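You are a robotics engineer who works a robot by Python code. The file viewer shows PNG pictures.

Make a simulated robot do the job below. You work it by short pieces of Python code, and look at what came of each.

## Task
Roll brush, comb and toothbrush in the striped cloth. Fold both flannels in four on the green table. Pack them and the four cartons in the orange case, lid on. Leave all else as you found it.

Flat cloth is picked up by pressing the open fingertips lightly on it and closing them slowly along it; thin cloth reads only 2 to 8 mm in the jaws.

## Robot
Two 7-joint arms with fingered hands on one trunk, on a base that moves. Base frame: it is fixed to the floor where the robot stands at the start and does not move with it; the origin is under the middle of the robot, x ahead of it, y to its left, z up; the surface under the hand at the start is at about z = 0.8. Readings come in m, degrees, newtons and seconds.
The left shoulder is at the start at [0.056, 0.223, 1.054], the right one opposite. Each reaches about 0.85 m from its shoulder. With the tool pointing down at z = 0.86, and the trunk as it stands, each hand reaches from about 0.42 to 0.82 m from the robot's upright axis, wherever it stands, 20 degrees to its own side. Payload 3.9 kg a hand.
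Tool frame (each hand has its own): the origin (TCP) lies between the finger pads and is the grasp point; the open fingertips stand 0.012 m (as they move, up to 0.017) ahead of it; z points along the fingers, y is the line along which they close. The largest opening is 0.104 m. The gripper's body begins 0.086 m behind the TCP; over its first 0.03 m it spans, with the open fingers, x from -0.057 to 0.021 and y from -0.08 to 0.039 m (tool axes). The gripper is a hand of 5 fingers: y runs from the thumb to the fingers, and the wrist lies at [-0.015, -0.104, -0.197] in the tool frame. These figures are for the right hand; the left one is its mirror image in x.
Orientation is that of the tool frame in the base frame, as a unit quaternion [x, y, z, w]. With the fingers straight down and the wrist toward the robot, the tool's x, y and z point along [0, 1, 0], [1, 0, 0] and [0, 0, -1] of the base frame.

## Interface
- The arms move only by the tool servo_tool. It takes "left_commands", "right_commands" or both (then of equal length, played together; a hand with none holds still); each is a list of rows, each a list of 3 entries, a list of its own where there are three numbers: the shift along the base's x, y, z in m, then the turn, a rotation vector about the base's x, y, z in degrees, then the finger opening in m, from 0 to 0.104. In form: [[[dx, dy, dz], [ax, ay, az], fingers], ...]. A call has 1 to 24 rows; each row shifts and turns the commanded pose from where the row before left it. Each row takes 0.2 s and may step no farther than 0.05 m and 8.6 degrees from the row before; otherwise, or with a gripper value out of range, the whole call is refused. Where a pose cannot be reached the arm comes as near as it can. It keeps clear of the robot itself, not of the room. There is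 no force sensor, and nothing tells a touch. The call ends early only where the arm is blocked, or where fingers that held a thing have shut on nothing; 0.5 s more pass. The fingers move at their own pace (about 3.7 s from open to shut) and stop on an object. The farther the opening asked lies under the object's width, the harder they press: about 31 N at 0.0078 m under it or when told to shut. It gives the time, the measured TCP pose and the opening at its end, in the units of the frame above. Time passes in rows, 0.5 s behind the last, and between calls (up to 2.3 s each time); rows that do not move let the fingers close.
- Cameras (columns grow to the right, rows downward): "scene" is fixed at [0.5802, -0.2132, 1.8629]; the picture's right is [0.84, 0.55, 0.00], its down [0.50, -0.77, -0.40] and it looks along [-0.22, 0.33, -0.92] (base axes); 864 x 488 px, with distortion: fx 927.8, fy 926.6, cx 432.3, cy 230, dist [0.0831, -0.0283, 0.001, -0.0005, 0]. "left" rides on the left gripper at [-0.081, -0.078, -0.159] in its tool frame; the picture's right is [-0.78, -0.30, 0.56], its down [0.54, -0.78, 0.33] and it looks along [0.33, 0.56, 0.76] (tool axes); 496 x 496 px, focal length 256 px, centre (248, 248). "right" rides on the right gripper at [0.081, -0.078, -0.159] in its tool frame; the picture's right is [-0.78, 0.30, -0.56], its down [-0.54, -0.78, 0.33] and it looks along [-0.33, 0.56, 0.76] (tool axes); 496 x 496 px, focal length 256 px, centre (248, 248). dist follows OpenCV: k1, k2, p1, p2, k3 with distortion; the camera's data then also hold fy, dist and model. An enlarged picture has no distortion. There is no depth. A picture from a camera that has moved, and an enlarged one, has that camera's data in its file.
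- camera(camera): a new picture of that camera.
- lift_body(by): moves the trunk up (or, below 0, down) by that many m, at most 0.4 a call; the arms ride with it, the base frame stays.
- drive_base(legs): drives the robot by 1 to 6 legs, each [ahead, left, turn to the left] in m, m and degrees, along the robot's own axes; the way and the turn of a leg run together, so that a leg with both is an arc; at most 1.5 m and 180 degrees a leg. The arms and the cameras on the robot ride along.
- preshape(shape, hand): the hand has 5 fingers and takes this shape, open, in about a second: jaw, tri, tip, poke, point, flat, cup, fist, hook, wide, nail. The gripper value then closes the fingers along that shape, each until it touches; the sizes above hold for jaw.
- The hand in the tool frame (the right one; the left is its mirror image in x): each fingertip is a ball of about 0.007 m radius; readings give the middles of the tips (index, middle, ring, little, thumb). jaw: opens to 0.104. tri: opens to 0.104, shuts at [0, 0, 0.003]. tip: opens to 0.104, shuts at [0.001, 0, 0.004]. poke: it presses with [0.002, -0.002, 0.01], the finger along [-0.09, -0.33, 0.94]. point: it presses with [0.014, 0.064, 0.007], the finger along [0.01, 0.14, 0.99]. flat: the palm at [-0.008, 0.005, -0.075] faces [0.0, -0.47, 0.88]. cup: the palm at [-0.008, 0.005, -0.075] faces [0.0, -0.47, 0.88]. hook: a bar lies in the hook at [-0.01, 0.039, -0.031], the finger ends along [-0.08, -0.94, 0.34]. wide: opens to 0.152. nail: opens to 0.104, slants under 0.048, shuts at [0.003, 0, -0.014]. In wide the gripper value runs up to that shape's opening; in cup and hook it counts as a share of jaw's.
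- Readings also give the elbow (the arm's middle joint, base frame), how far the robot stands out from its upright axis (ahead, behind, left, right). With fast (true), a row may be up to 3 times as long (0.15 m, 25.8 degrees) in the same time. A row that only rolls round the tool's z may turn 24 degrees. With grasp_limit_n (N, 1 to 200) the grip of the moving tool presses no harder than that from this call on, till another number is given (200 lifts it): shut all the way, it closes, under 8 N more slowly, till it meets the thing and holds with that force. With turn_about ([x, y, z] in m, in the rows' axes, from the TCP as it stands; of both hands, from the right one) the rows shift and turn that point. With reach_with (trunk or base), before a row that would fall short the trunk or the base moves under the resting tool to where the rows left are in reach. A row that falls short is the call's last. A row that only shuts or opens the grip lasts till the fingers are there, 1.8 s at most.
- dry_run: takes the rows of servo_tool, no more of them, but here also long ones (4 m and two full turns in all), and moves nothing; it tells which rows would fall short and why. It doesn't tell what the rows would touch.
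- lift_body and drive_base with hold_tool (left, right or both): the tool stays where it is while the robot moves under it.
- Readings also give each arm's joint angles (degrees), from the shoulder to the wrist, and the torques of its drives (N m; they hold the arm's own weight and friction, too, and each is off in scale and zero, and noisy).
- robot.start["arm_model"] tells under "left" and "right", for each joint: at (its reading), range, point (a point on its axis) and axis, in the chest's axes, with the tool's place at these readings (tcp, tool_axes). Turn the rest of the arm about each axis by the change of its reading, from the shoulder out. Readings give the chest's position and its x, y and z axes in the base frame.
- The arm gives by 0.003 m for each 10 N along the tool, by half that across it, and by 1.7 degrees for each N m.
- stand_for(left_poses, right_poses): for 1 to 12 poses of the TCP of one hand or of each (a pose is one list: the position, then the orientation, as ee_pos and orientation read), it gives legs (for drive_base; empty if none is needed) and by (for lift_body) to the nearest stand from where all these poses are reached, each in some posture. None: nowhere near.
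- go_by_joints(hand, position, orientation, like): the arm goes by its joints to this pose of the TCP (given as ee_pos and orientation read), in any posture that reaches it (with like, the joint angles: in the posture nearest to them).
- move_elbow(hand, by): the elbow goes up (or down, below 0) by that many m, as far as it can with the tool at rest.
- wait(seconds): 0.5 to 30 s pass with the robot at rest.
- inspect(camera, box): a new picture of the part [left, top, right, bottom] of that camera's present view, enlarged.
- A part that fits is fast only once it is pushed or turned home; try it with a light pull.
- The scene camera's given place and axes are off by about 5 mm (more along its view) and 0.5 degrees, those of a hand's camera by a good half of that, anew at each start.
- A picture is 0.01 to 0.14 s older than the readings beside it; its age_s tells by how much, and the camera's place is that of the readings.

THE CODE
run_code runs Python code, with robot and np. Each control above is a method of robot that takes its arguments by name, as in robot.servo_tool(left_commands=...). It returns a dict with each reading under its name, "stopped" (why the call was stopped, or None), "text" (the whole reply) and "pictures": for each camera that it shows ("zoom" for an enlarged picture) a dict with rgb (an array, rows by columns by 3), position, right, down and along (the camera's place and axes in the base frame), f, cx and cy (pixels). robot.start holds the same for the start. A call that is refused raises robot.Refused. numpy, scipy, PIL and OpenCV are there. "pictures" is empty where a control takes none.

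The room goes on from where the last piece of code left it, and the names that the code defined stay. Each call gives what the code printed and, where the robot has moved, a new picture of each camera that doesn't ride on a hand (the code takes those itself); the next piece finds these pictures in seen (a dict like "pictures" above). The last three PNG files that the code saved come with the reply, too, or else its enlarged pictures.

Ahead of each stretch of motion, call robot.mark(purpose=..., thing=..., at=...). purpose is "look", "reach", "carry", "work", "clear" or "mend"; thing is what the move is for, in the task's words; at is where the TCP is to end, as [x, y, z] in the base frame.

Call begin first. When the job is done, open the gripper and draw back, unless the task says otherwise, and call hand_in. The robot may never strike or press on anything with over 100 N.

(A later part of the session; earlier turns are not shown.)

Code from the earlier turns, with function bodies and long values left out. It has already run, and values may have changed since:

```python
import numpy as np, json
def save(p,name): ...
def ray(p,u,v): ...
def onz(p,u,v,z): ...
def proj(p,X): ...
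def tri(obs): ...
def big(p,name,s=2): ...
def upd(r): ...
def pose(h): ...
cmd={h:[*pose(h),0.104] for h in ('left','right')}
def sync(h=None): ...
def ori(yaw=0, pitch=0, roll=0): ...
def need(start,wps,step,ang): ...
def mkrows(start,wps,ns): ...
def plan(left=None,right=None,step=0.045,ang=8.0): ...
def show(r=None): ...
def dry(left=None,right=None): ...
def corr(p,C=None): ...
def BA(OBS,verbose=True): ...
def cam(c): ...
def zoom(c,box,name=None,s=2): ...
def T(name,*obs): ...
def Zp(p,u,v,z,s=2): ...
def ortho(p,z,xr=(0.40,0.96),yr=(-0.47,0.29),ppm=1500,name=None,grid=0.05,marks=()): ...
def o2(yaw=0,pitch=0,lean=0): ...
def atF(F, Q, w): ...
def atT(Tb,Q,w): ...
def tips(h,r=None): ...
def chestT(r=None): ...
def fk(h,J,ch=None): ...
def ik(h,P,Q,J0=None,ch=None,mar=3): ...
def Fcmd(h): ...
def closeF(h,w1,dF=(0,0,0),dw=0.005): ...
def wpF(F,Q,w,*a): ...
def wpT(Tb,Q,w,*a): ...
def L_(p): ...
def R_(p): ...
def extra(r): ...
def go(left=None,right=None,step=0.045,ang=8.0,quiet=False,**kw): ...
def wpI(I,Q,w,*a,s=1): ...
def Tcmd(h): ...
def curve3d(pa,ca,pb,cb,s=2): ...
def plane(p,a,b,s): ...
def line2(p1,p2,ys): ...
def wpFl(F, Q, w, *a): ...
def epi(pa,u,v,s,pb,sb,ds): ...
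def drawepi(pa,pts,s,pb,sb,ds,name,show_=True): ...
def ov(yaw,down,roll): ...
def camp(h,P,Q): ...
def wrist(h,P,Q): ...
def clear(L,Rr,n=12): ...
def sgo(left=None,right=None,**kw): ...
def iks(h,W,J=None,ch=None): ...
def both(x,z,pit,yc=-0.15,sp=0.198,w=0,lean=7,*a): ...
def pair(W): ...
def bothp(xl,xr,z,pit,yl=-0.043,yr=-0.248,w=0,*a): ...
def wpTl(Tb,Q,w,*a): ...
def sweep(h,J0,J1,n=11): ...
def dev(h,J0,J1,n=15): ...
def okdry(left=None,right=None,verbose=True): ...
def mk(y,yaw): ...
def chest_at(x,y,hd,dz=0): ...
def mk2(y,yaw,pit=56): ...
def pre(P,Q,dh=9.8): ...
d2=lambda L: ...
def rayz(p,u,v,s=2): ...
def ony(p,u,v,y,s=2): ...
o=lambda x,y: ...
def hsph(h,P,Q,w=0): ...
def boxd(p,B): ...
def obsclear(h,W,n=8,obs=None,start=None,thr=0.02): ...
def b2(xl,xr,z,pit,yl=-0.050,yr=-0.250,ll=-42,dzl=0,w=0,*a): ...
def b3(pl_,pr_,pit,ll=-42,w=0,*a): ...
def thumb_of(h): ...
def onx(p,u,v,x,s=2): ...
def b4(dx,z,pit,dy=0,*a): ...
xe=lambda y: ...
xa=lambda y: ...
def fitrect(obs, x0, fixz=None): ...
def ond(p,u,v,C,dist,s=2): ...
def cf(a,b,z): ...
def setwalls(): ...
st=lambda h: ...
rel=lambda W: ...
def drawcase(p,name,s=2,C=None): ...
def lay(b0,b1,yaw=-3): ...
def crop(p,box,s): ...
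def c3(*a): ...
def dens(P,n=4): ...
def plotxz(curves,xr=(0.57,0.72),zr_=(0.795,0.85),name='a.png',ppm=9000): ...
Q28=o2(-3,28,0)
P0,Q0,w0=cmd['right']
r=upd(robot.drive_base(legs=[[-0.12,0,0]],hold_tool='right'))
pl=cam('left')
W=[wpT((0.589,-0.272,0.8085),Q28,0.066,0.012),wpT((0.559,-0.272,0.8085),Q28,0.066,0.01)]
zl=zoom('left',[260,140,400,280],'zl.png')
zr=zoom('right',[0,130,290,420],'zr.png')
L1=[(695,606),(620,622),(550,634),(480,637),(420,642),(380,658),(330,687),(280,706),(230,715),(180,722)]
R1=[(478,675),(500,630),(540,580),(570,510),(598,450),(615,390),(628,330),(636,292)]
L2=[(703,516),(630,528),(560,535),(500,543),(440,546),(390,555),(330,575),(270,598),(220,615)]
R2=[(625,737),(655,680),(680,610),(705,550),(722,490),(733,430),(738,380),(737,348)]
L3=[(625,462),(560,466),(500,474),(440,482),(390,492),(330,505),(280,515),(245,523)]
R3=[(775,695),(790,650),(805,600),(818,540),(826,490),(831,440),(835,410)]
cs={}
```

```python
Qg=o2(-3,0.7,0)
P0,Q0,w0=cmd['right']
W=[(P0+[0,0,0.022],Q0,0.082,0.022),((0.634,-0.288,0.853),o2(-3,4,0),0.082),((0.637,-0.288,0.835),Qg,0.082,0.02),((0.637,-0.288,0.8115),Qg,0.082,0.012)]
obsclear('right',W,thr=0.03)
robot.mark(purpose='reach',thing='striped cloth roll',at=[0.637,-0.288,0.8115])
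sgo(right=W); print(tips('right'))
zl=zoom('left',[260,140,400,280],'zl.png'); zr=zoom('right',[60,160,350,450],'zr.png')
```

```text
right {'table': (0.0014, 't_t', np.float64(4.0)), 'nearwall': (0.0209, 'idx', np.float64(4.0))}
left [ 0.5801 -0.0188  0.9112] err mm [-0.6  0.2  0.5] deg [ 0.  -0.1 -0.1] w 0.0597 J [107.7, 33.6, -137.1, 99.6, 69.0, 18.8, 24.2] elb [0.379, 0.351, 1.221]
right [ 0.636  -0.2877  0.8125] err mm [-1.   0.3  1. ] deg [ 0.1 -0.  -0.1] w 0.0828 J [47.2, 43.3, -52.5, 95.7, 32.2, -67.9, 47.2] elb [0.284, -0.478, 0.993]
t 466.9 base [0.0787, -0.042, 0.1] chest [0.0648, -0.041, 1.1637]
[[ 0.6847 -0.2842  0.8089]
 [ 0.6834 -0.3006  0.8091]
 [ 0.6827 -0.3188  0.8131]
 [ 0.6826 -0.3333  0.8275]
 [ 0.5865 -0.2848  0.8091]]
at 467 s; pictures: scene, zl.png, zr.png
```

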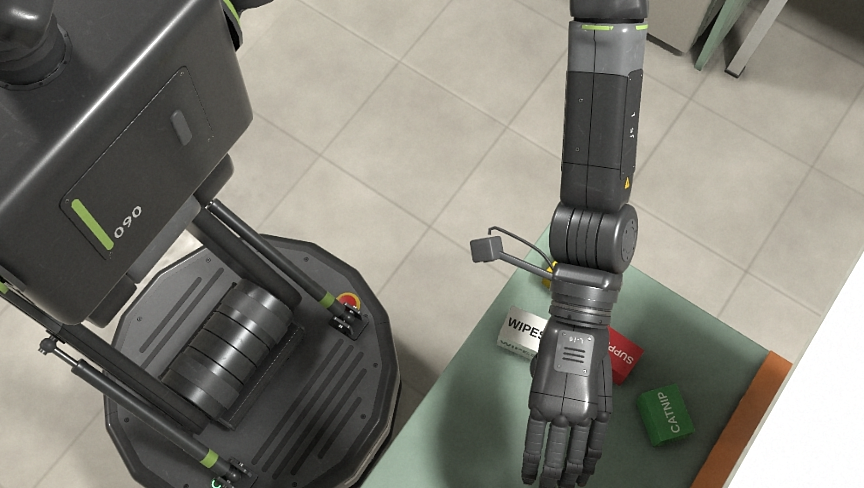

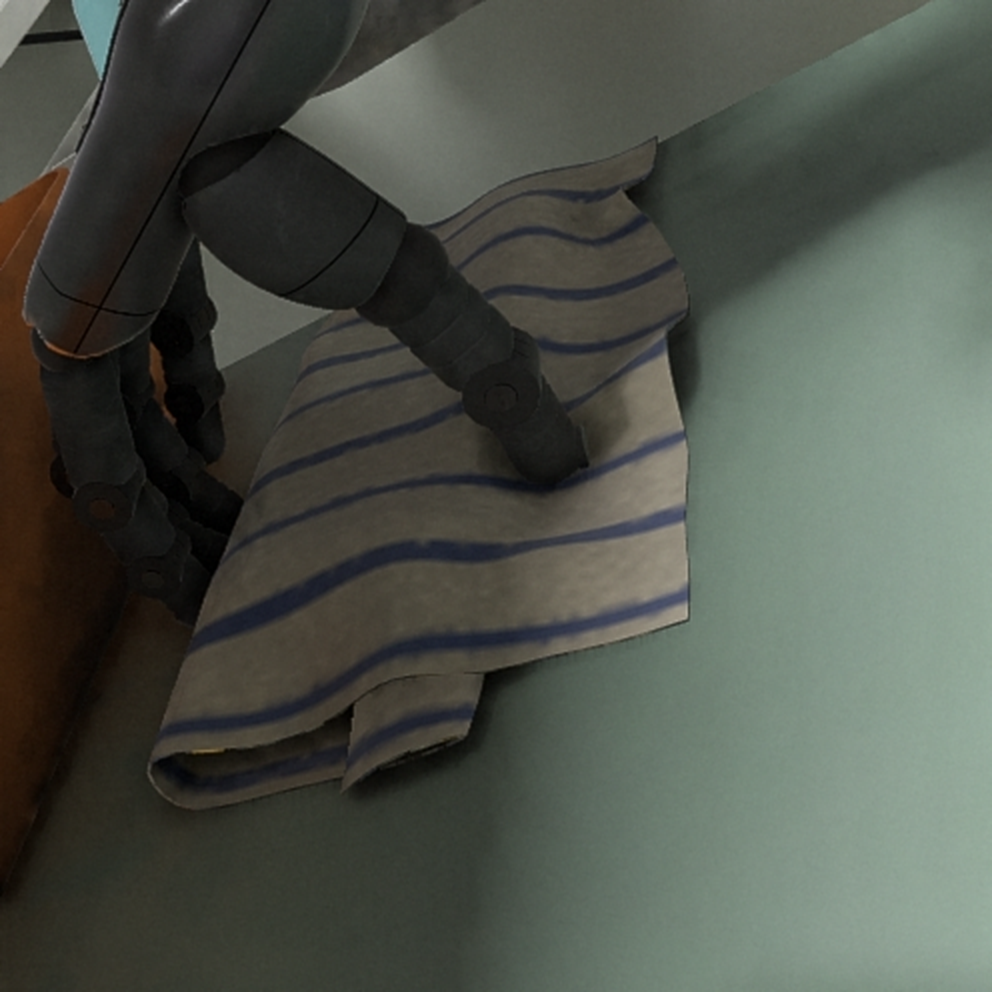

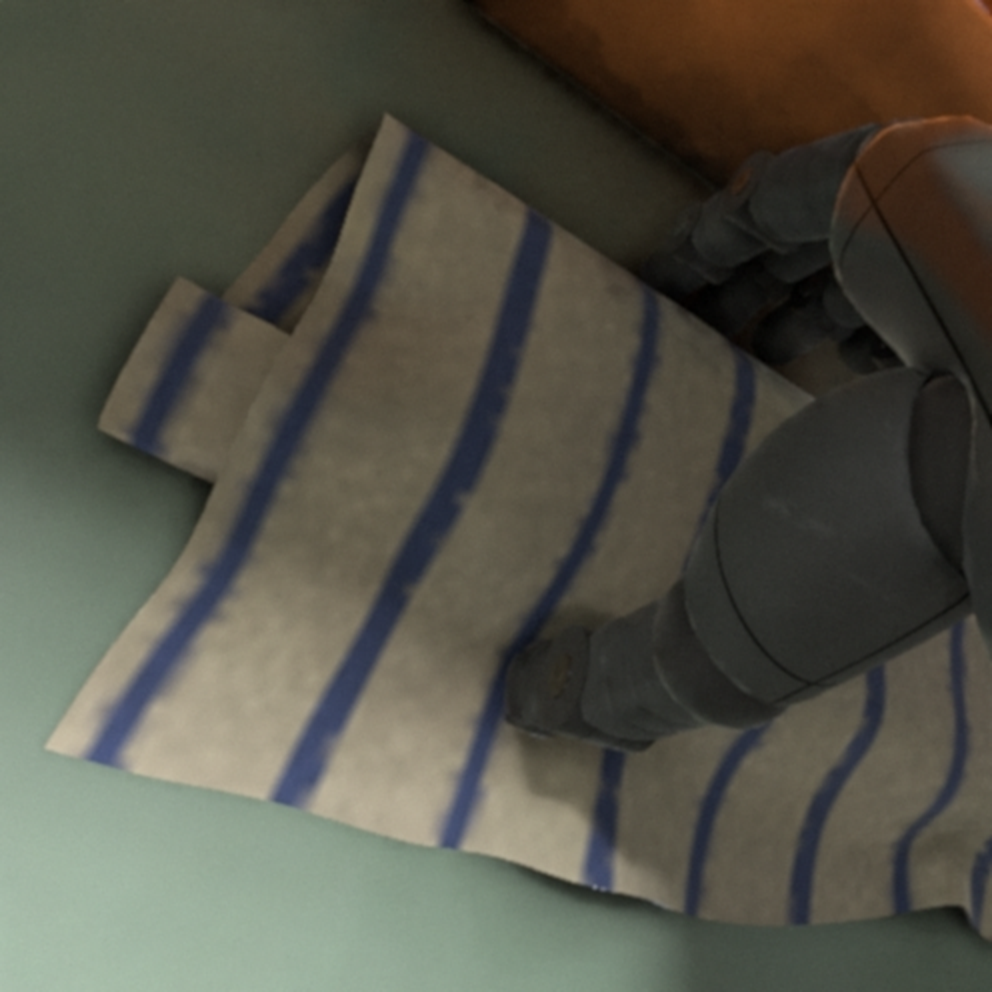

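```python
W=[((0.637-0.002*(i+1),-0.288,0.8115),Qg,0.082-0.006*(i+1)) for i in range(6)]+[((0.625,-0.288,0.8115),Qg,0.040,0.045,3)]
robot.mark(purpose='reach',thing='striped cloth roll',at=[0.625,-0.288,0.8115])
go(right=W,grasp_limit_n=5); print(tips('right'))
zl=zoom('left',[260,140,400,280],'zl.png'); zr=zoom('right',[60,160,350,450],'zr.png')
```

```text
left [ 0.58   -0.0189  0.9112] err mm [-0.7  0.1  0.5] deg [ 0.  -0.1 -0.1] w 0.0597 J [107.7, 33.6, -137.1, 99.5, 69.0, 18.8, 24.3] elb [0.379, 0.351, 1.221]
right [ 0.6242 -0.2876  0.8128] err mm [-0.8  0.4  1.3] deg [ 0.1 -0.  -0.1] w 0.0513 J [45.9, 44.6, -52.2, 98.5, 31.8, -68.7, 48.5] elb [0.277, -0.483, 0.993]
t 469.5 base [0.0787, -0.042, 0.1] chest [0.0646, -0.0409, 1.1637]
[[ 0.6542 -0.2833  0.8087]
 [ 0.6532 -0.3001  0.8089]
 [ 0.6516 -0.316   0.8141]
 [ 0.6488 -0.3323  0.8248]
 [ 0.5863 -0.2844  0.8089]]
at 470 s; pictures: scene, zl.png, zr.png
```

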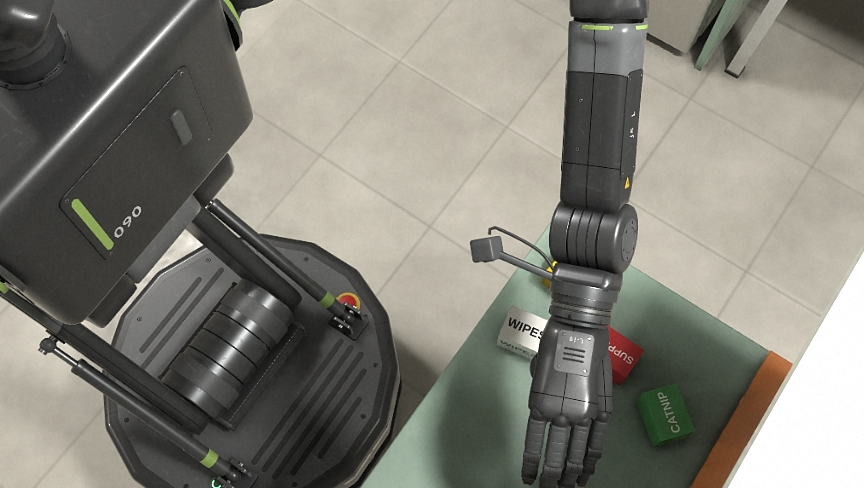

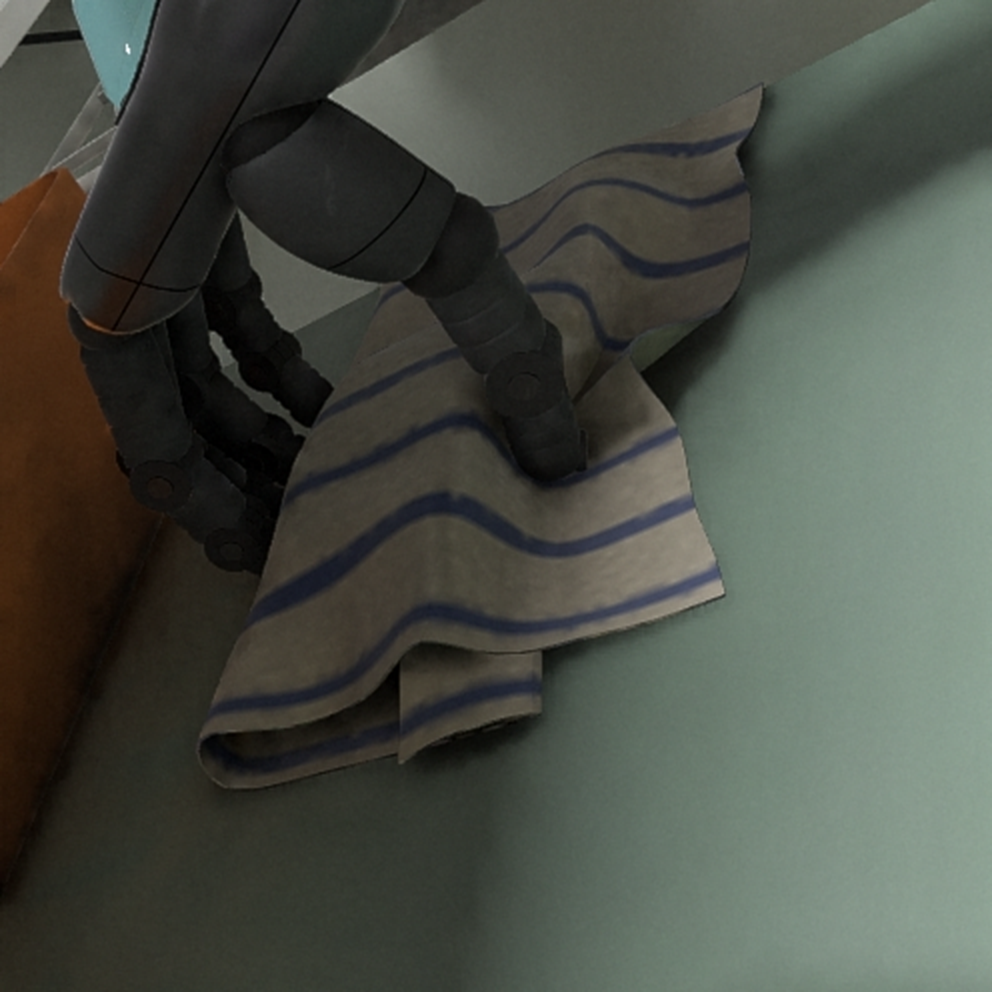

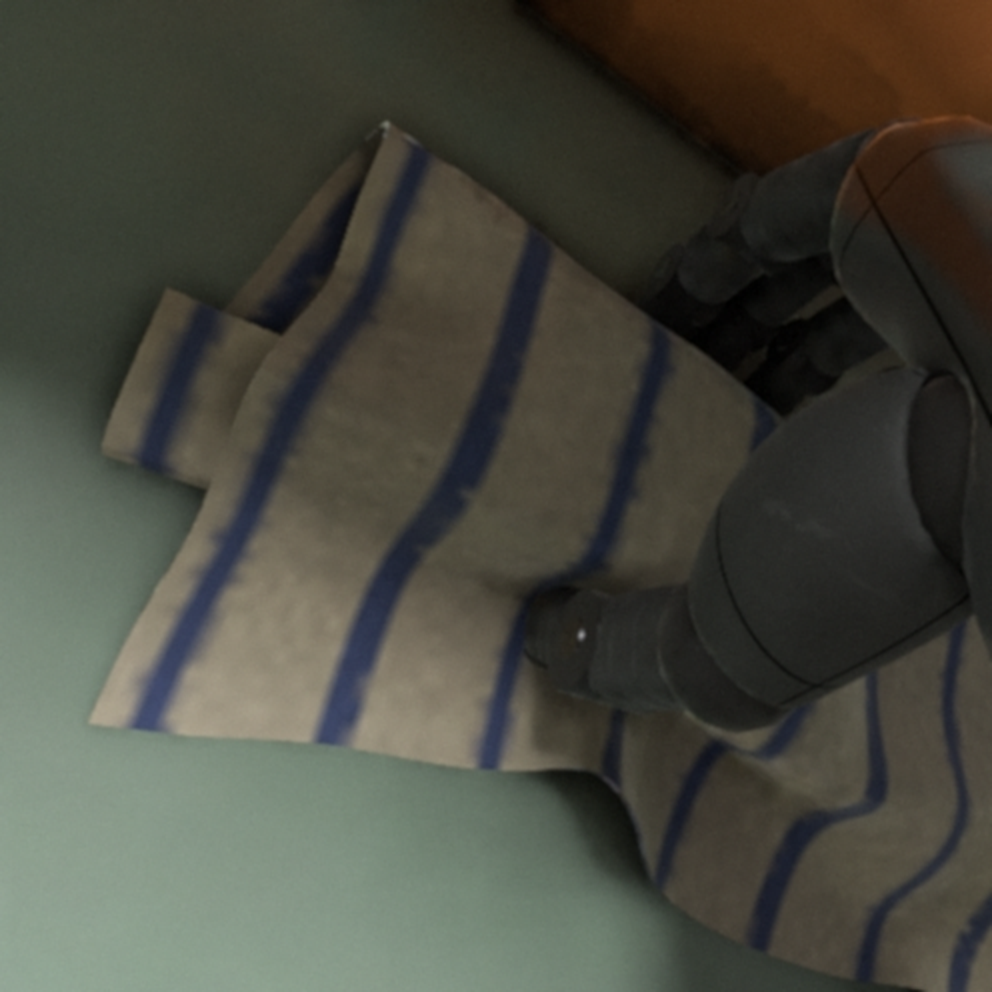

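```python
ortho(zl,0.815,xr=(0.50,0.70),yr=(-0.47,-0.17),ppm=3000,name='o.png',grid=0.02)
pr=cam('right'); big(pr,'r.png')
T('flap corner',(zl,400,763,2),(zr,168,290,2))
T('flap near',(zl,541,712,2),(zr,103,452,2))
T('free corner',(zl,724,595,2),(zr,90,723,2))
L2=[(690,502),(640,522),(590,543),(545,550),(510,535),(480,512),(450,502),(410,515),(360,548),(310,580),(260,612)]
R2=[(335,742),(355,670),(375,600),(410,545),(450,490),(485,425),(510,355),(530,290),(540,238)]
L1=[(716,573),(650,596),(580,618),(520,629),(470,620),(430,610),(400,628),(360,668),(310,692),(260,701),(215,710)]
R1=[(148,725),(180,650),(215,575),(250,505),(280,430),(310,365),(355,315),(385,250),(405,195),(415,148)]
cs={k:c3(zl,dens(a,2),zr,b) for k,a,b in [('s1',L1,R1),('s2',L2,R2)]}
plotxz(cs,xr=(0.53,0.69),ppm=8000)
```

```text
flap corner [ 0.6132 -0.193   0.8078] [[1.0, -0.2], [0.3, -1.1]]
flap near [ 0.5846 -0.1984  0.8046] [[0.6, -0.2], [0.2, -0.7]]
free corner [ 0.5489 -0.2171  0.8033] [[1.4, -0.9], [0.4, -2.2]]
at 470 s; pictures: o.png, r.png, a.png
```

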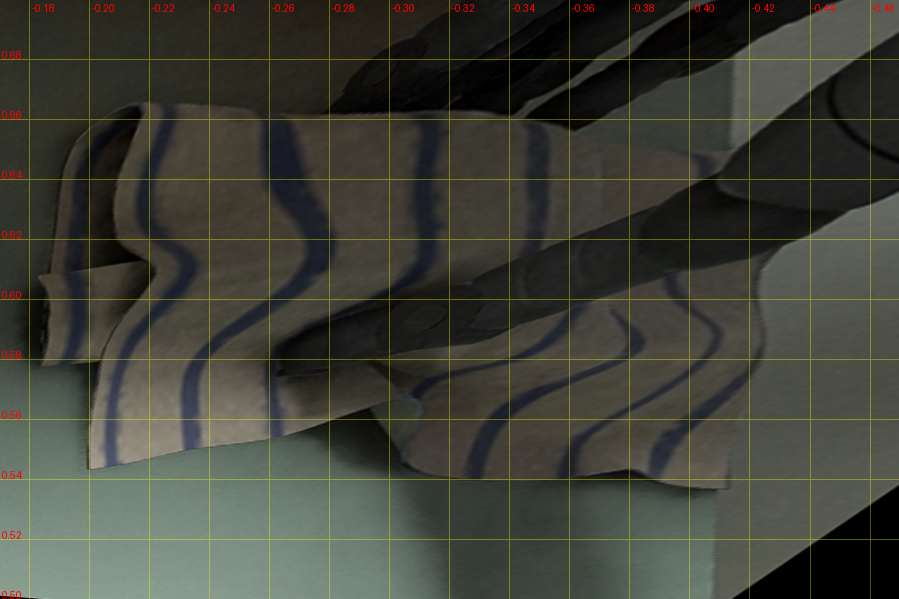

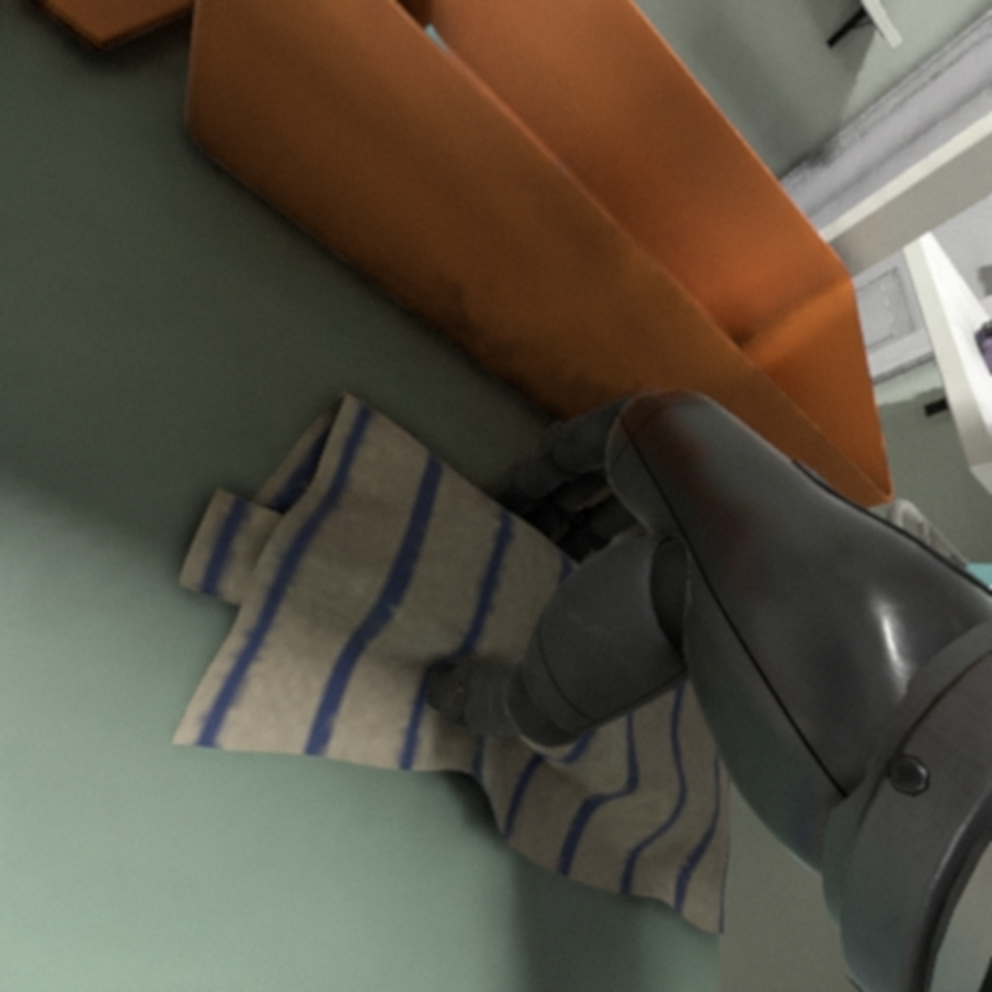

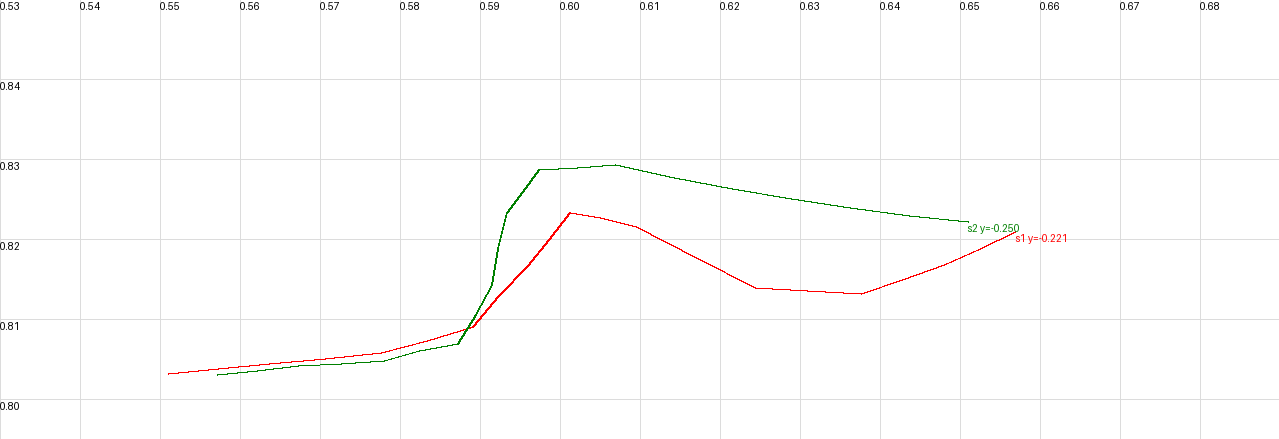

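```python
Qs=o2(-1,0.7,0)
W=[((0.615,-0.287,0.8115),Qg,0.040,0.01),((0.49,-0.272,0.8115),Qs,0.040,0.018)]
robot.mark(purpose='carry',thing='striped cloth roll',at=[0.457,-0.27,0.8115])
sgo(right=W); print(tips('right'))
zl=zoom('left',[345,115,495,265],'zl.png'); zr=zoom('right',[60,160,390,490],'zr.png')
```

```text
left [ 0.5797 -0.0191  0.9112] err mm [-1.  -0.1  0.5] deg [ 0.  -0.1 -0.1] w 0.0597 J [107.9, 33.5, -137.2, 99.5, 68.9, 18.9, 24.5] elb [0.379, 0.351, 1.221]
right [ 0.4888 -0.272   0.8131] err mm [-1.2  0.   1.6] deg [ 0.  -0.4  0.1] w 0.0513 J [32.5, 57.6, -52.7, 127.1, 23.8, -74.0, 62.7] elb [0.205, -0.532, 1.003]
t 471.7 base [0.0787, -0.042, 0.1] chest [0.0638, -0.0411, 1.1629]
[[ 0.5187 -0.2666  0.8092]
 [ 0.5183 -0.2834  0.8094]
 [ 0.5173 -0.2993  0.8147]
 [ 0.515  -0.3157  0.8253]
 [ 0.4508 -0.2702  0.8089]]
at 474 s; pictures: scene, zl.png, zr.png
```

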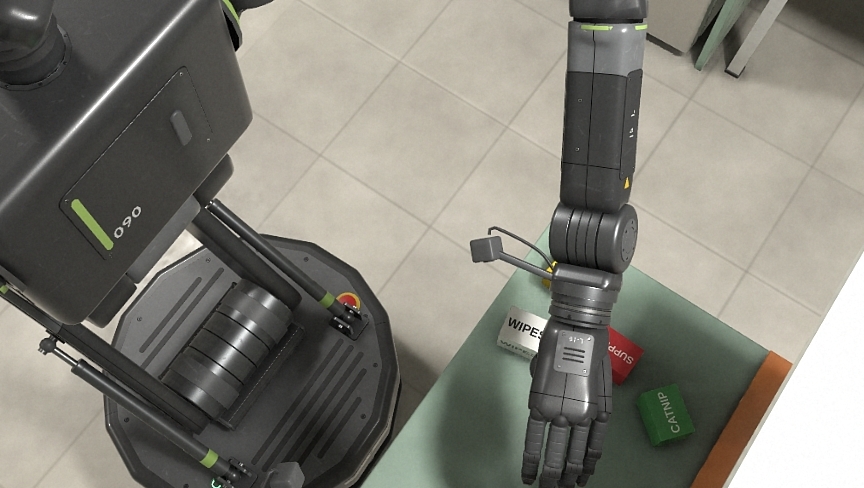

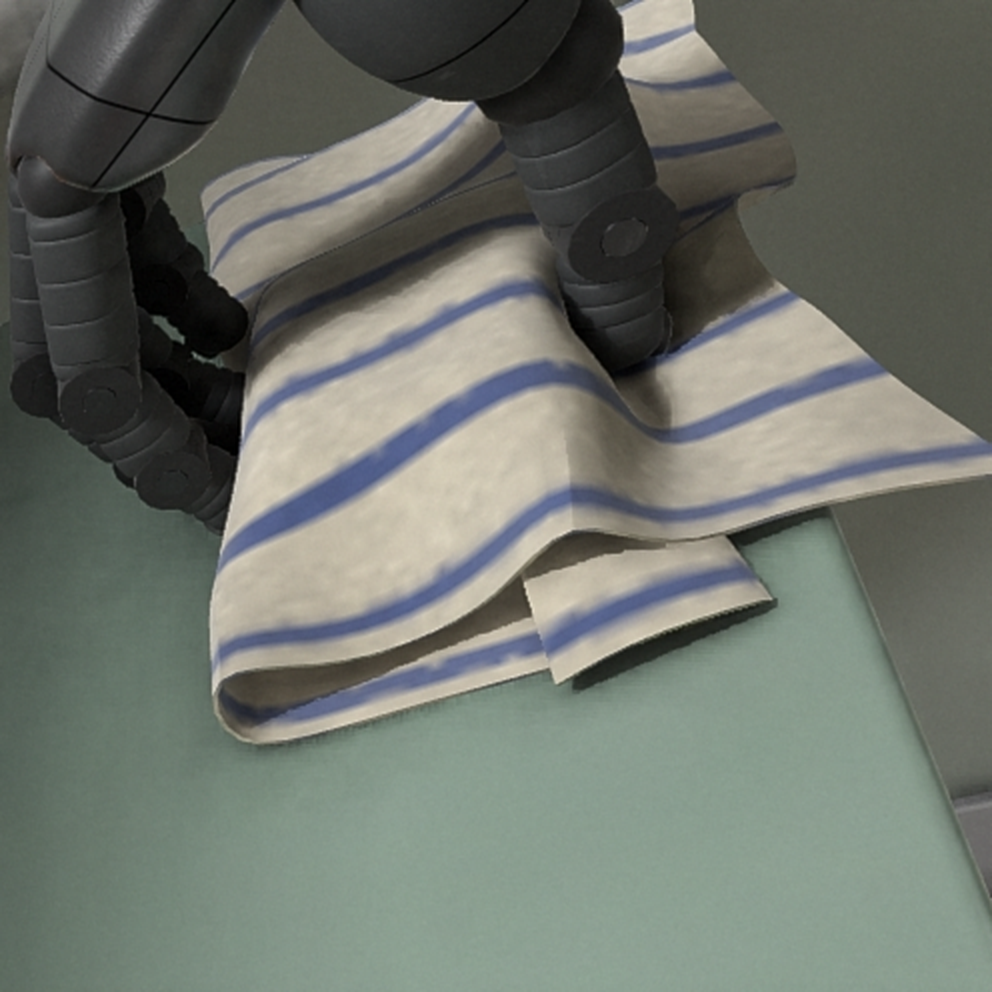

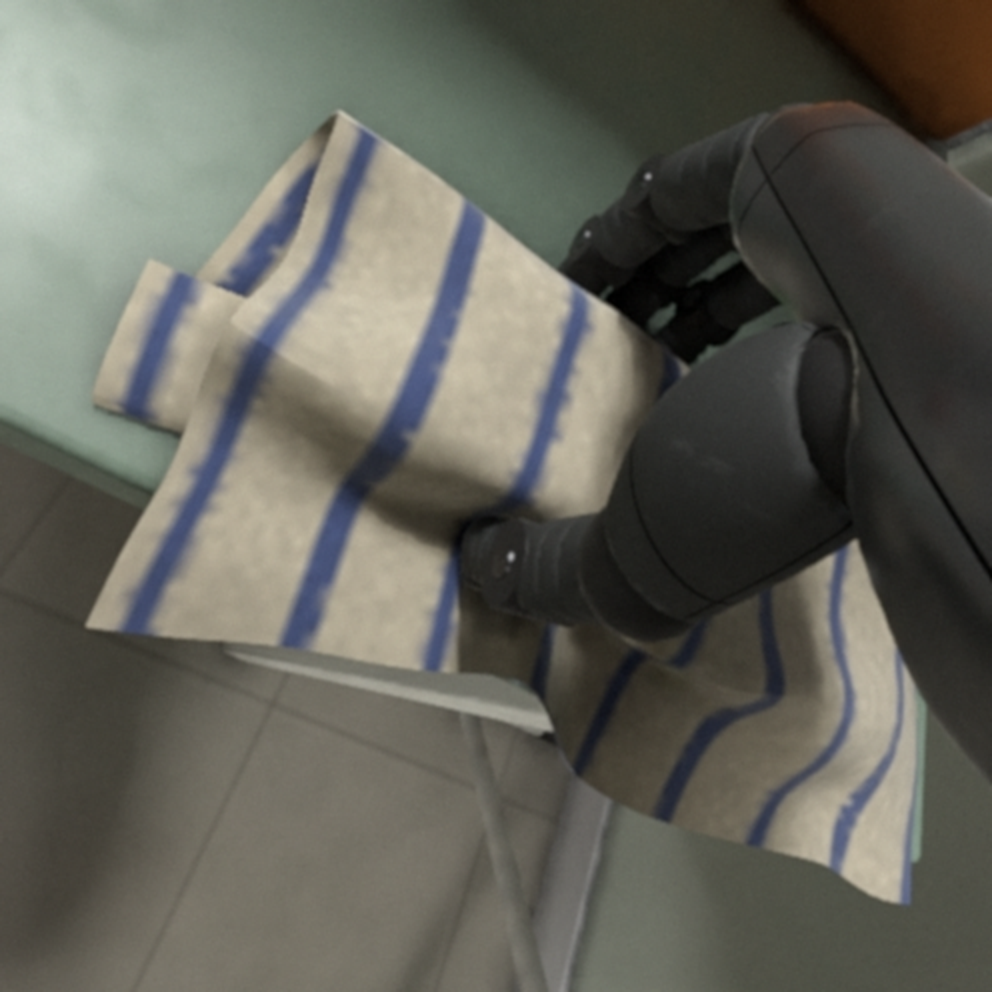

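```python
for p,u,v in [(zl,833,510),(zl,990,897),(zr,0,415),(zr,155,490)]:
    X=Zp(p,u,v,0.7995); print(X, 'xe',round(xe(X[1]),4))
T('flap near',(zl,776,600,2),(zr,95,402,2))
T('flap corner',(zl,556,684,2),(zr,148,261,2))
L2=[(875,368),(810,385),(750,412),(690,432),(650,425),(615,395),(570,372),(520,378),(460,405),(400,450),(330,497),(260,535),(228,552)]
R2=[(297,645),(320,575),(340,510),(375,460),(410,410),(435,350),(455,280),(472,210)]
L3=[(575,320),(550,292),(520,290),(460,312),(400,345),(340,375),(285,395),(255,420)]
R3=[(455,560),(470,520),(510,500),(530,470),(545,420),(565,360),(580,295)]
cs={k:c3(zl,dens(a,2),zr,b) for k,a,b in [('s2',L2,R2),('s3',L3,R3)]}
plotxz(cs,xr=(0.40,0.55),ppm=8000)
ortho(zr,0.815,xr=(0.38,0.56),yr=(-0.45,-0.15),ppm=3300,name='o.png',grid=0.02);
```

```text
[ 0.4349 -0.2091  0.7995] xe 0.436
[ 0.4385 -0.1191  0.7995] xe 0.4394
[ 0.4368 -0.1739  0.7995] xe 0.4373
[ 0.4357 -0.2035  0.7995] xe 0.4362
flap near [ 0.4453 -0.1859  0.8034] [[2.5, -0.3], [1.2, -1.3]]
flap corner [ 0.474  -0.179   0.8059] [[4.8, 0.0], [2.3, -2.3]]
at 474 s; pictures: a.png, o.png
```

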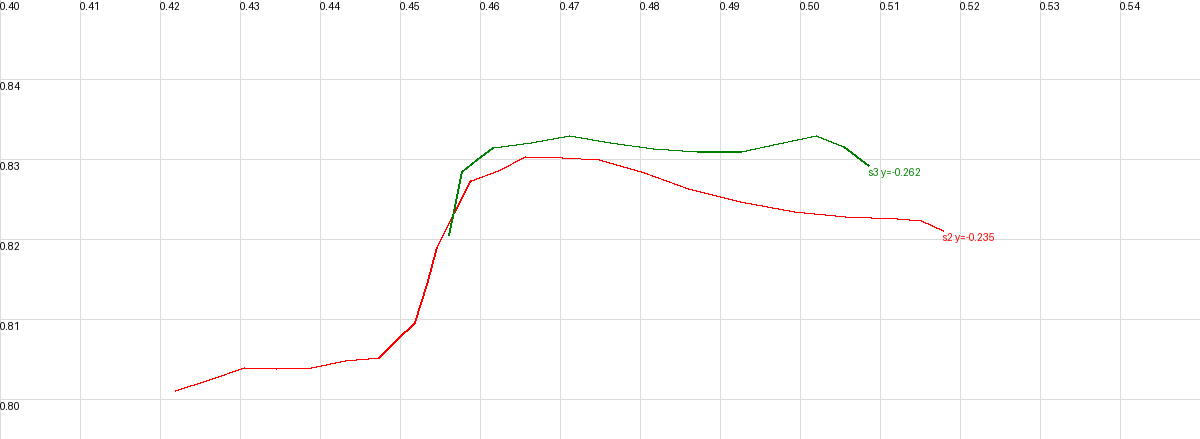

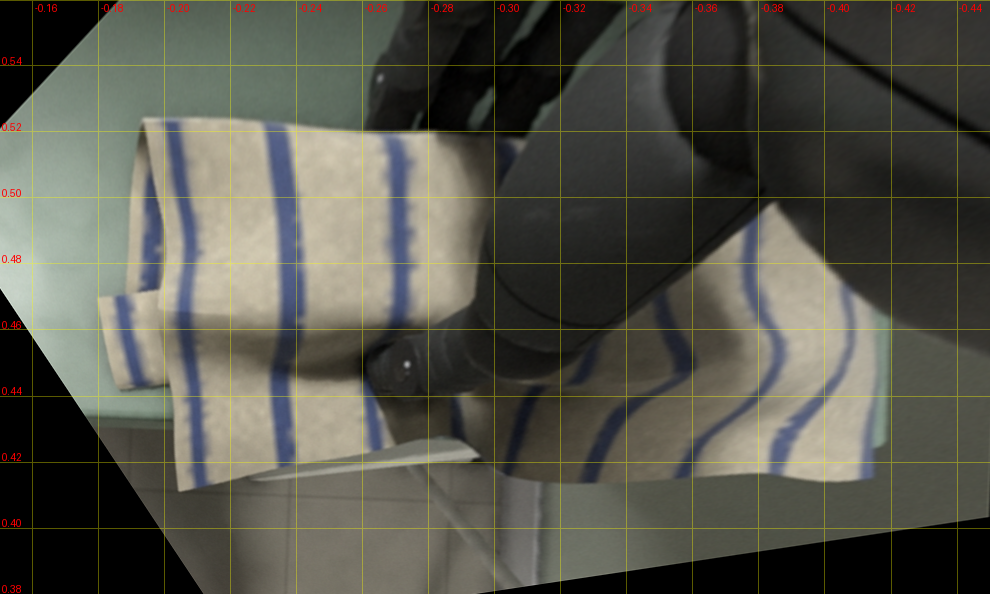

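```python
P1=np.array([0.458,-0.272,0.8115])
F=P1+[0.030,0,-0.0035]
Qp=o2(-1,12,0); dQ=Qp*Qs.inv()
P2=F+dQ.apply(P1-F)
Qm=o2(-1,6.3,0); Pm=F+(Qm*Qs.inv()).apply(P1-F)
print(P2)
W=[(P1,Qs,0.040,0.011),(Pm,Qm,0.040,0.045,2),(P2,Qp,0.040,0.045,2)]
robot.mark(purpose='carry',thing='striped cloth roll',at=[float(x) for x in P2])
sgo(right=W); print(tips('right'))
zl=zoom('left',[345,85,495,235],'zl.png'); zr=zoom('right',[60,160,390,490],'zr.png')
```

```text
[ 0.4579 -0.272   0.8056]
left [ 0.5795 -0.0191  0.9114] err mm [-1.2 -0.1  0.7] deg [ 0.  -0.1 -0.1] w 0.0597 J [107.8, 33.5, -137.2, 99.5, 68.9, 18.8, 24.5] elb [0.379, 0.351, 1.221]
right [ 0.4559 -0.2721  0.8069] err mm [-2.  -0.1  1.3] deg [-0.1 -0.   0.2] w 0.0498 J [21.3, 62.6, -55.4, 135.0, 1.0, -68.8, 74.7] elb [0.164, -0.547, 1.008]
t 476.1 base [0.0787, -0.042, 0.1] chest [0.0636, -0.0411, 1.163]
[[ 0.485  -0.2666  0.8089]
 [ 0.4849 -0.2838  0.8088]
 [ 0.4842 -0.3006  0.8133]
 [ 0.4783 -0.3155  0.8244]
 [ 0.42   -0.2721  0.7961]]
at 476 s; pictures: scene, zl.png, zr.png
```

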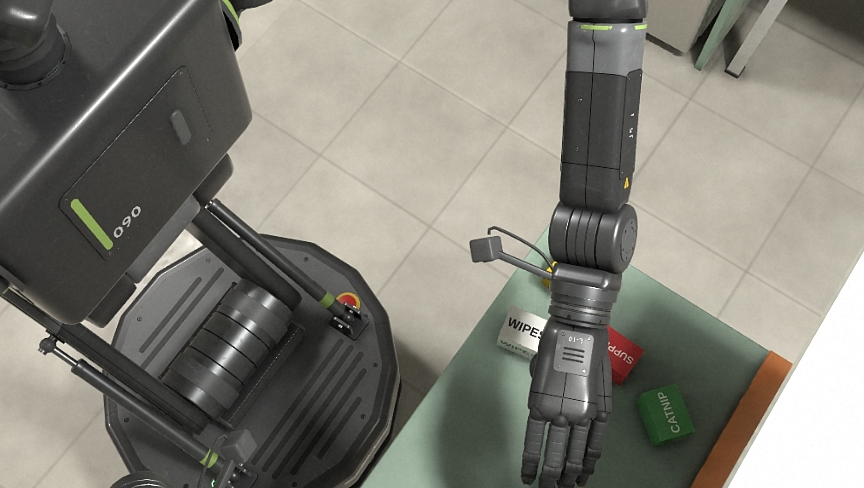

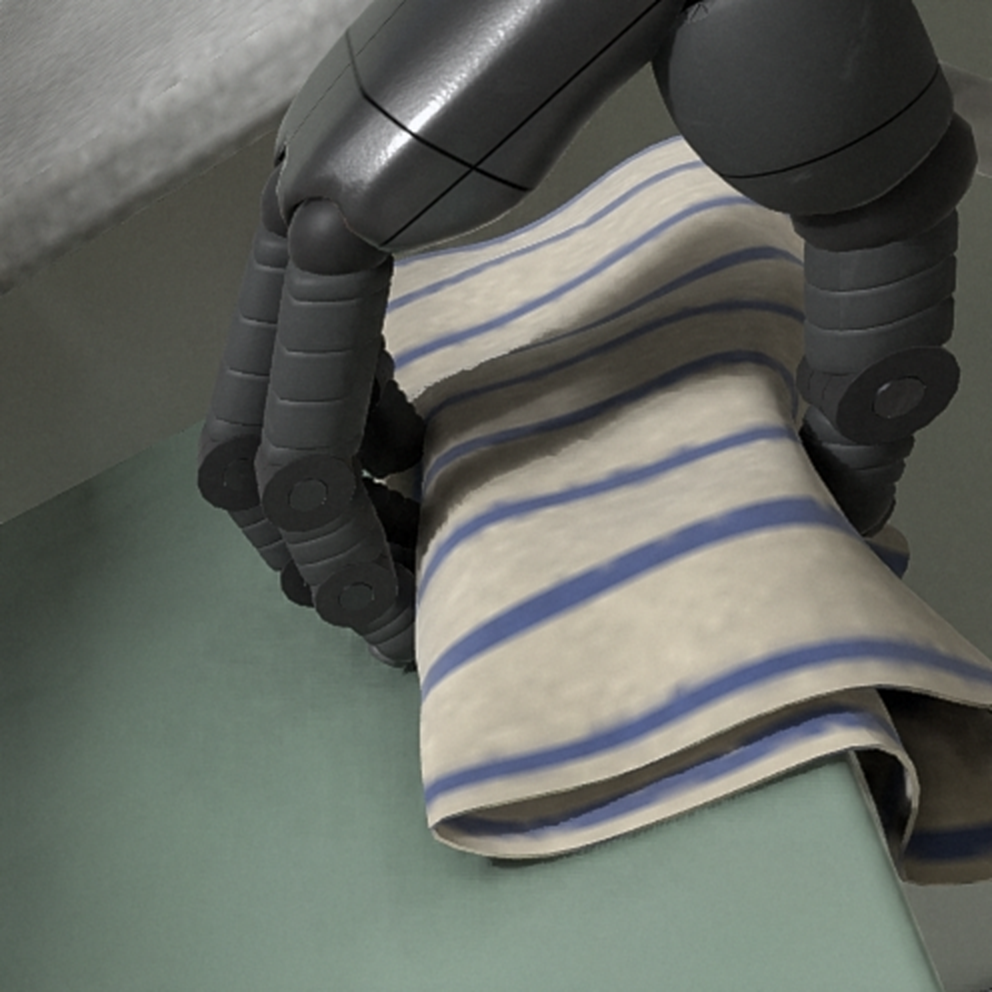

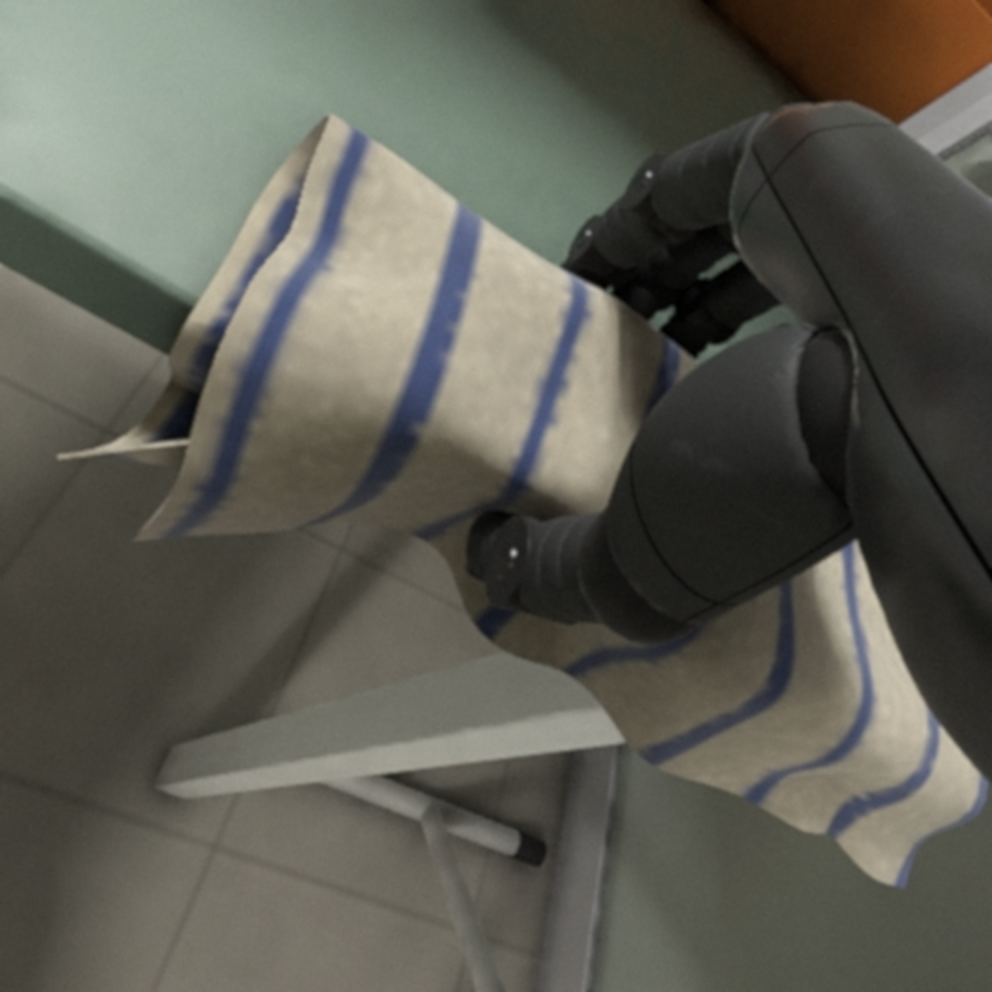

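```python
zl2=zoom('left',[405,150,495,240],'zl2.png'); zr2=zoom('right',[60,230,200,370],'zr2.png')
pl=cam('left'); big(pl,'l.png')
```

```text
at 476 s; pictures: zl2.png, zr2.png, l.png
```

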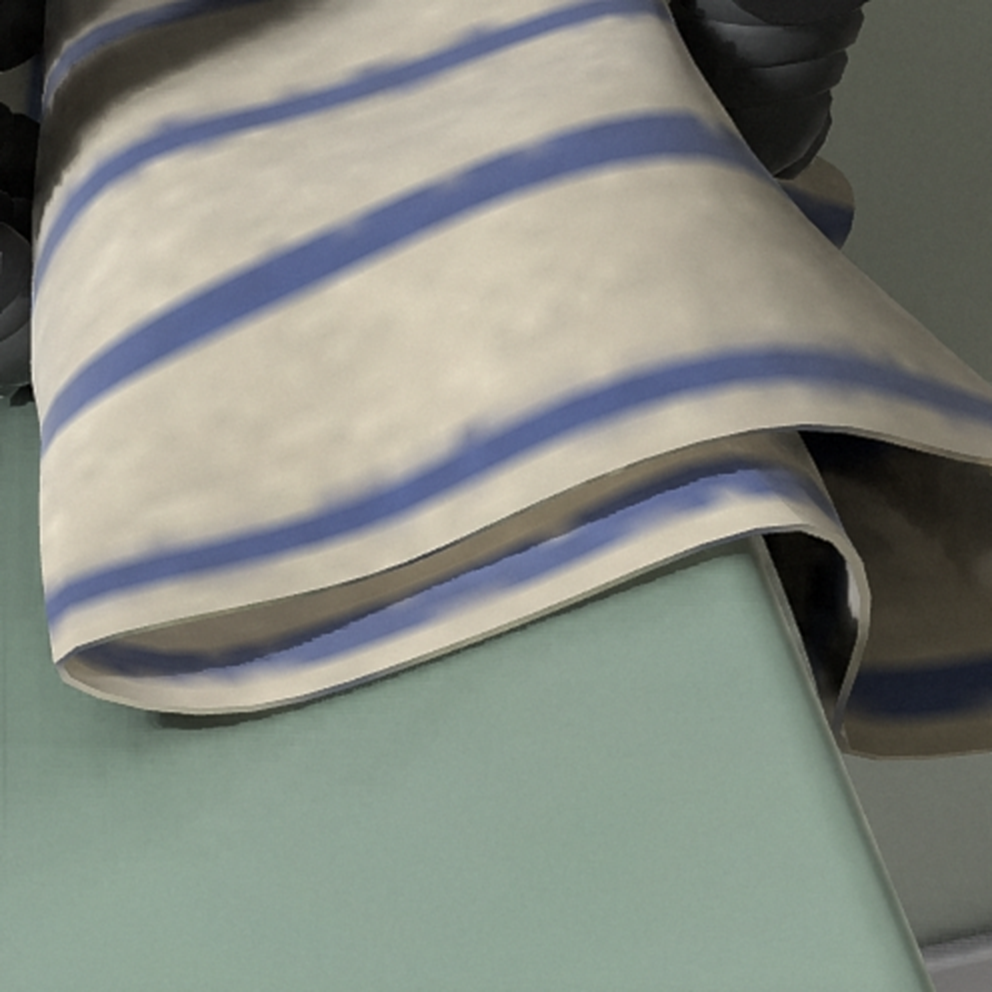

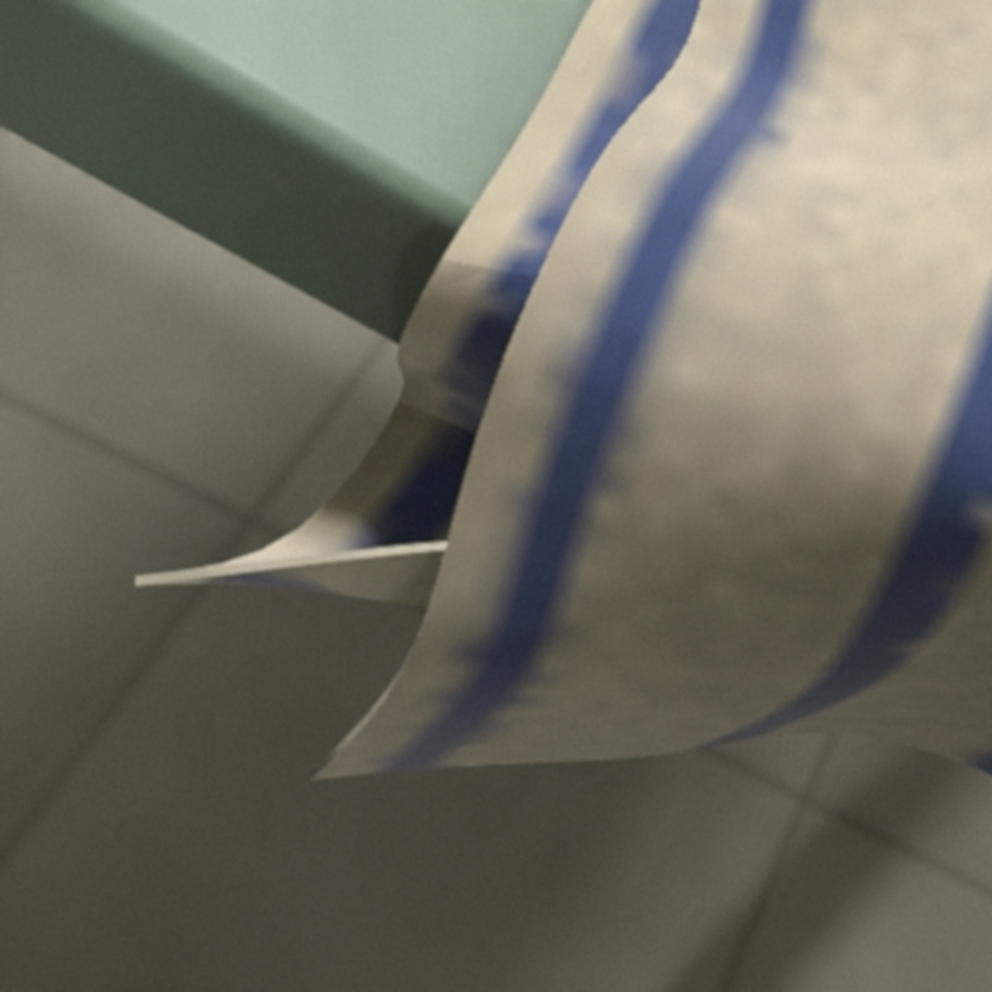

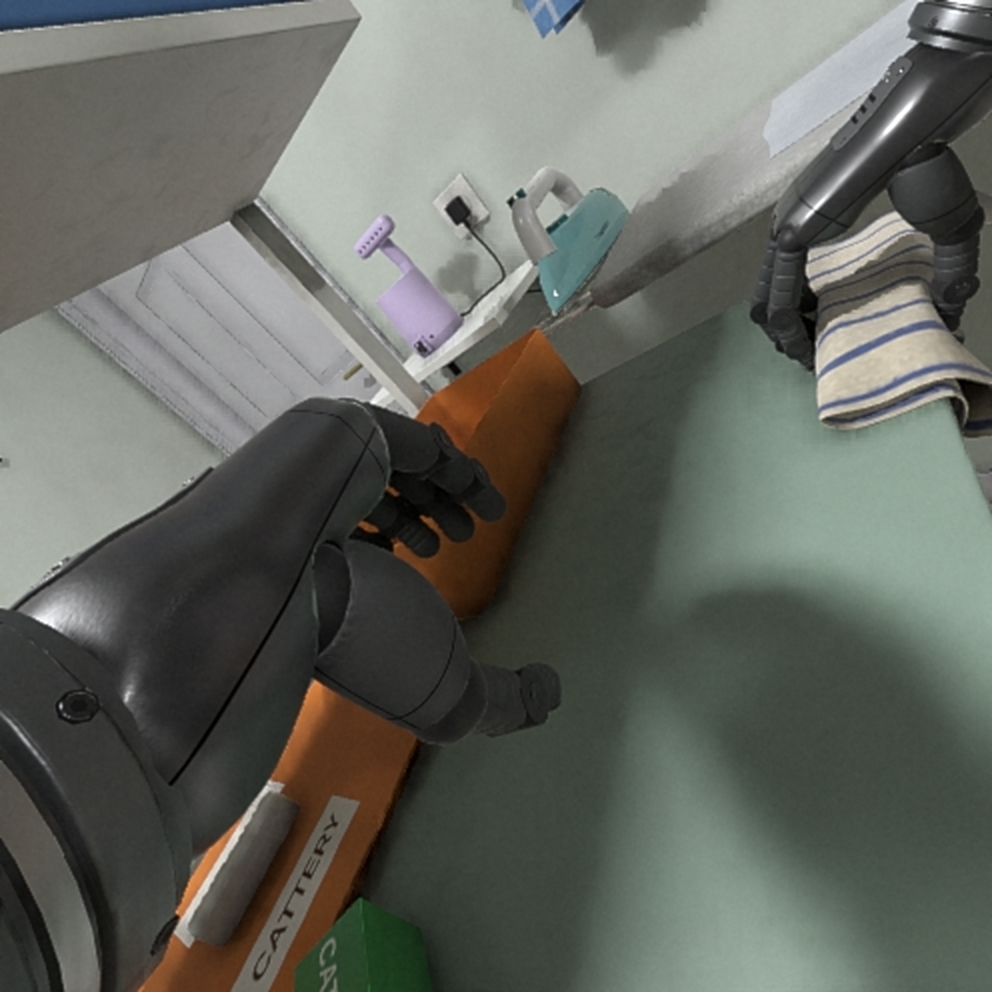

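```python
robot.mark(purpose='reach',thing='striped cloth roll',at=[float(x) for x in P2])
go(right=[(P2,Qp,0.030,0.045,4)],grasp_limit_n=10); print(tips('right'))
zl=zoom('left',[345,85,495,235],'zl.png'); zr=zoom('right',[60,160,390,490],'zr.png')
```

```text
left [ 0.5794 -0.0191  0.9115] err mm [-1.3 -0.1  0.8] deg [ 0.  -0.1 -0.1] w 0.0597 J [107.8, 33.5, -137.2, 99.5, 68.9, 18.8, 24.5] elb [0.379, 0.351, 1.221]
right [ 0.4556 -0.272   0.8068] err mm [-2.3 -0.   1.2] deg [0.  0.1 0.2] w 0.0473 J [21.4, 62.6, -55.4, 135.0, 1.2, -68.8, 74.7] elb [0.164, -0.547, 1.009]
t 477.5 base [0.0787, -0.042, -0.0] chest [0.0634, -0.0411, 1.163]
[[ 0.4847 -0.2665  0.8087]
 [ 0.4839 -0.2836  0.8087]
 [ 0.4839 -0.3005  0.8131]
 [ 0.4781 -0.3154  0.8243]
 [ 0.4218 -0.2695  0.7971]]
at 478 s; pictures: scene, zl.png, zr.png
```

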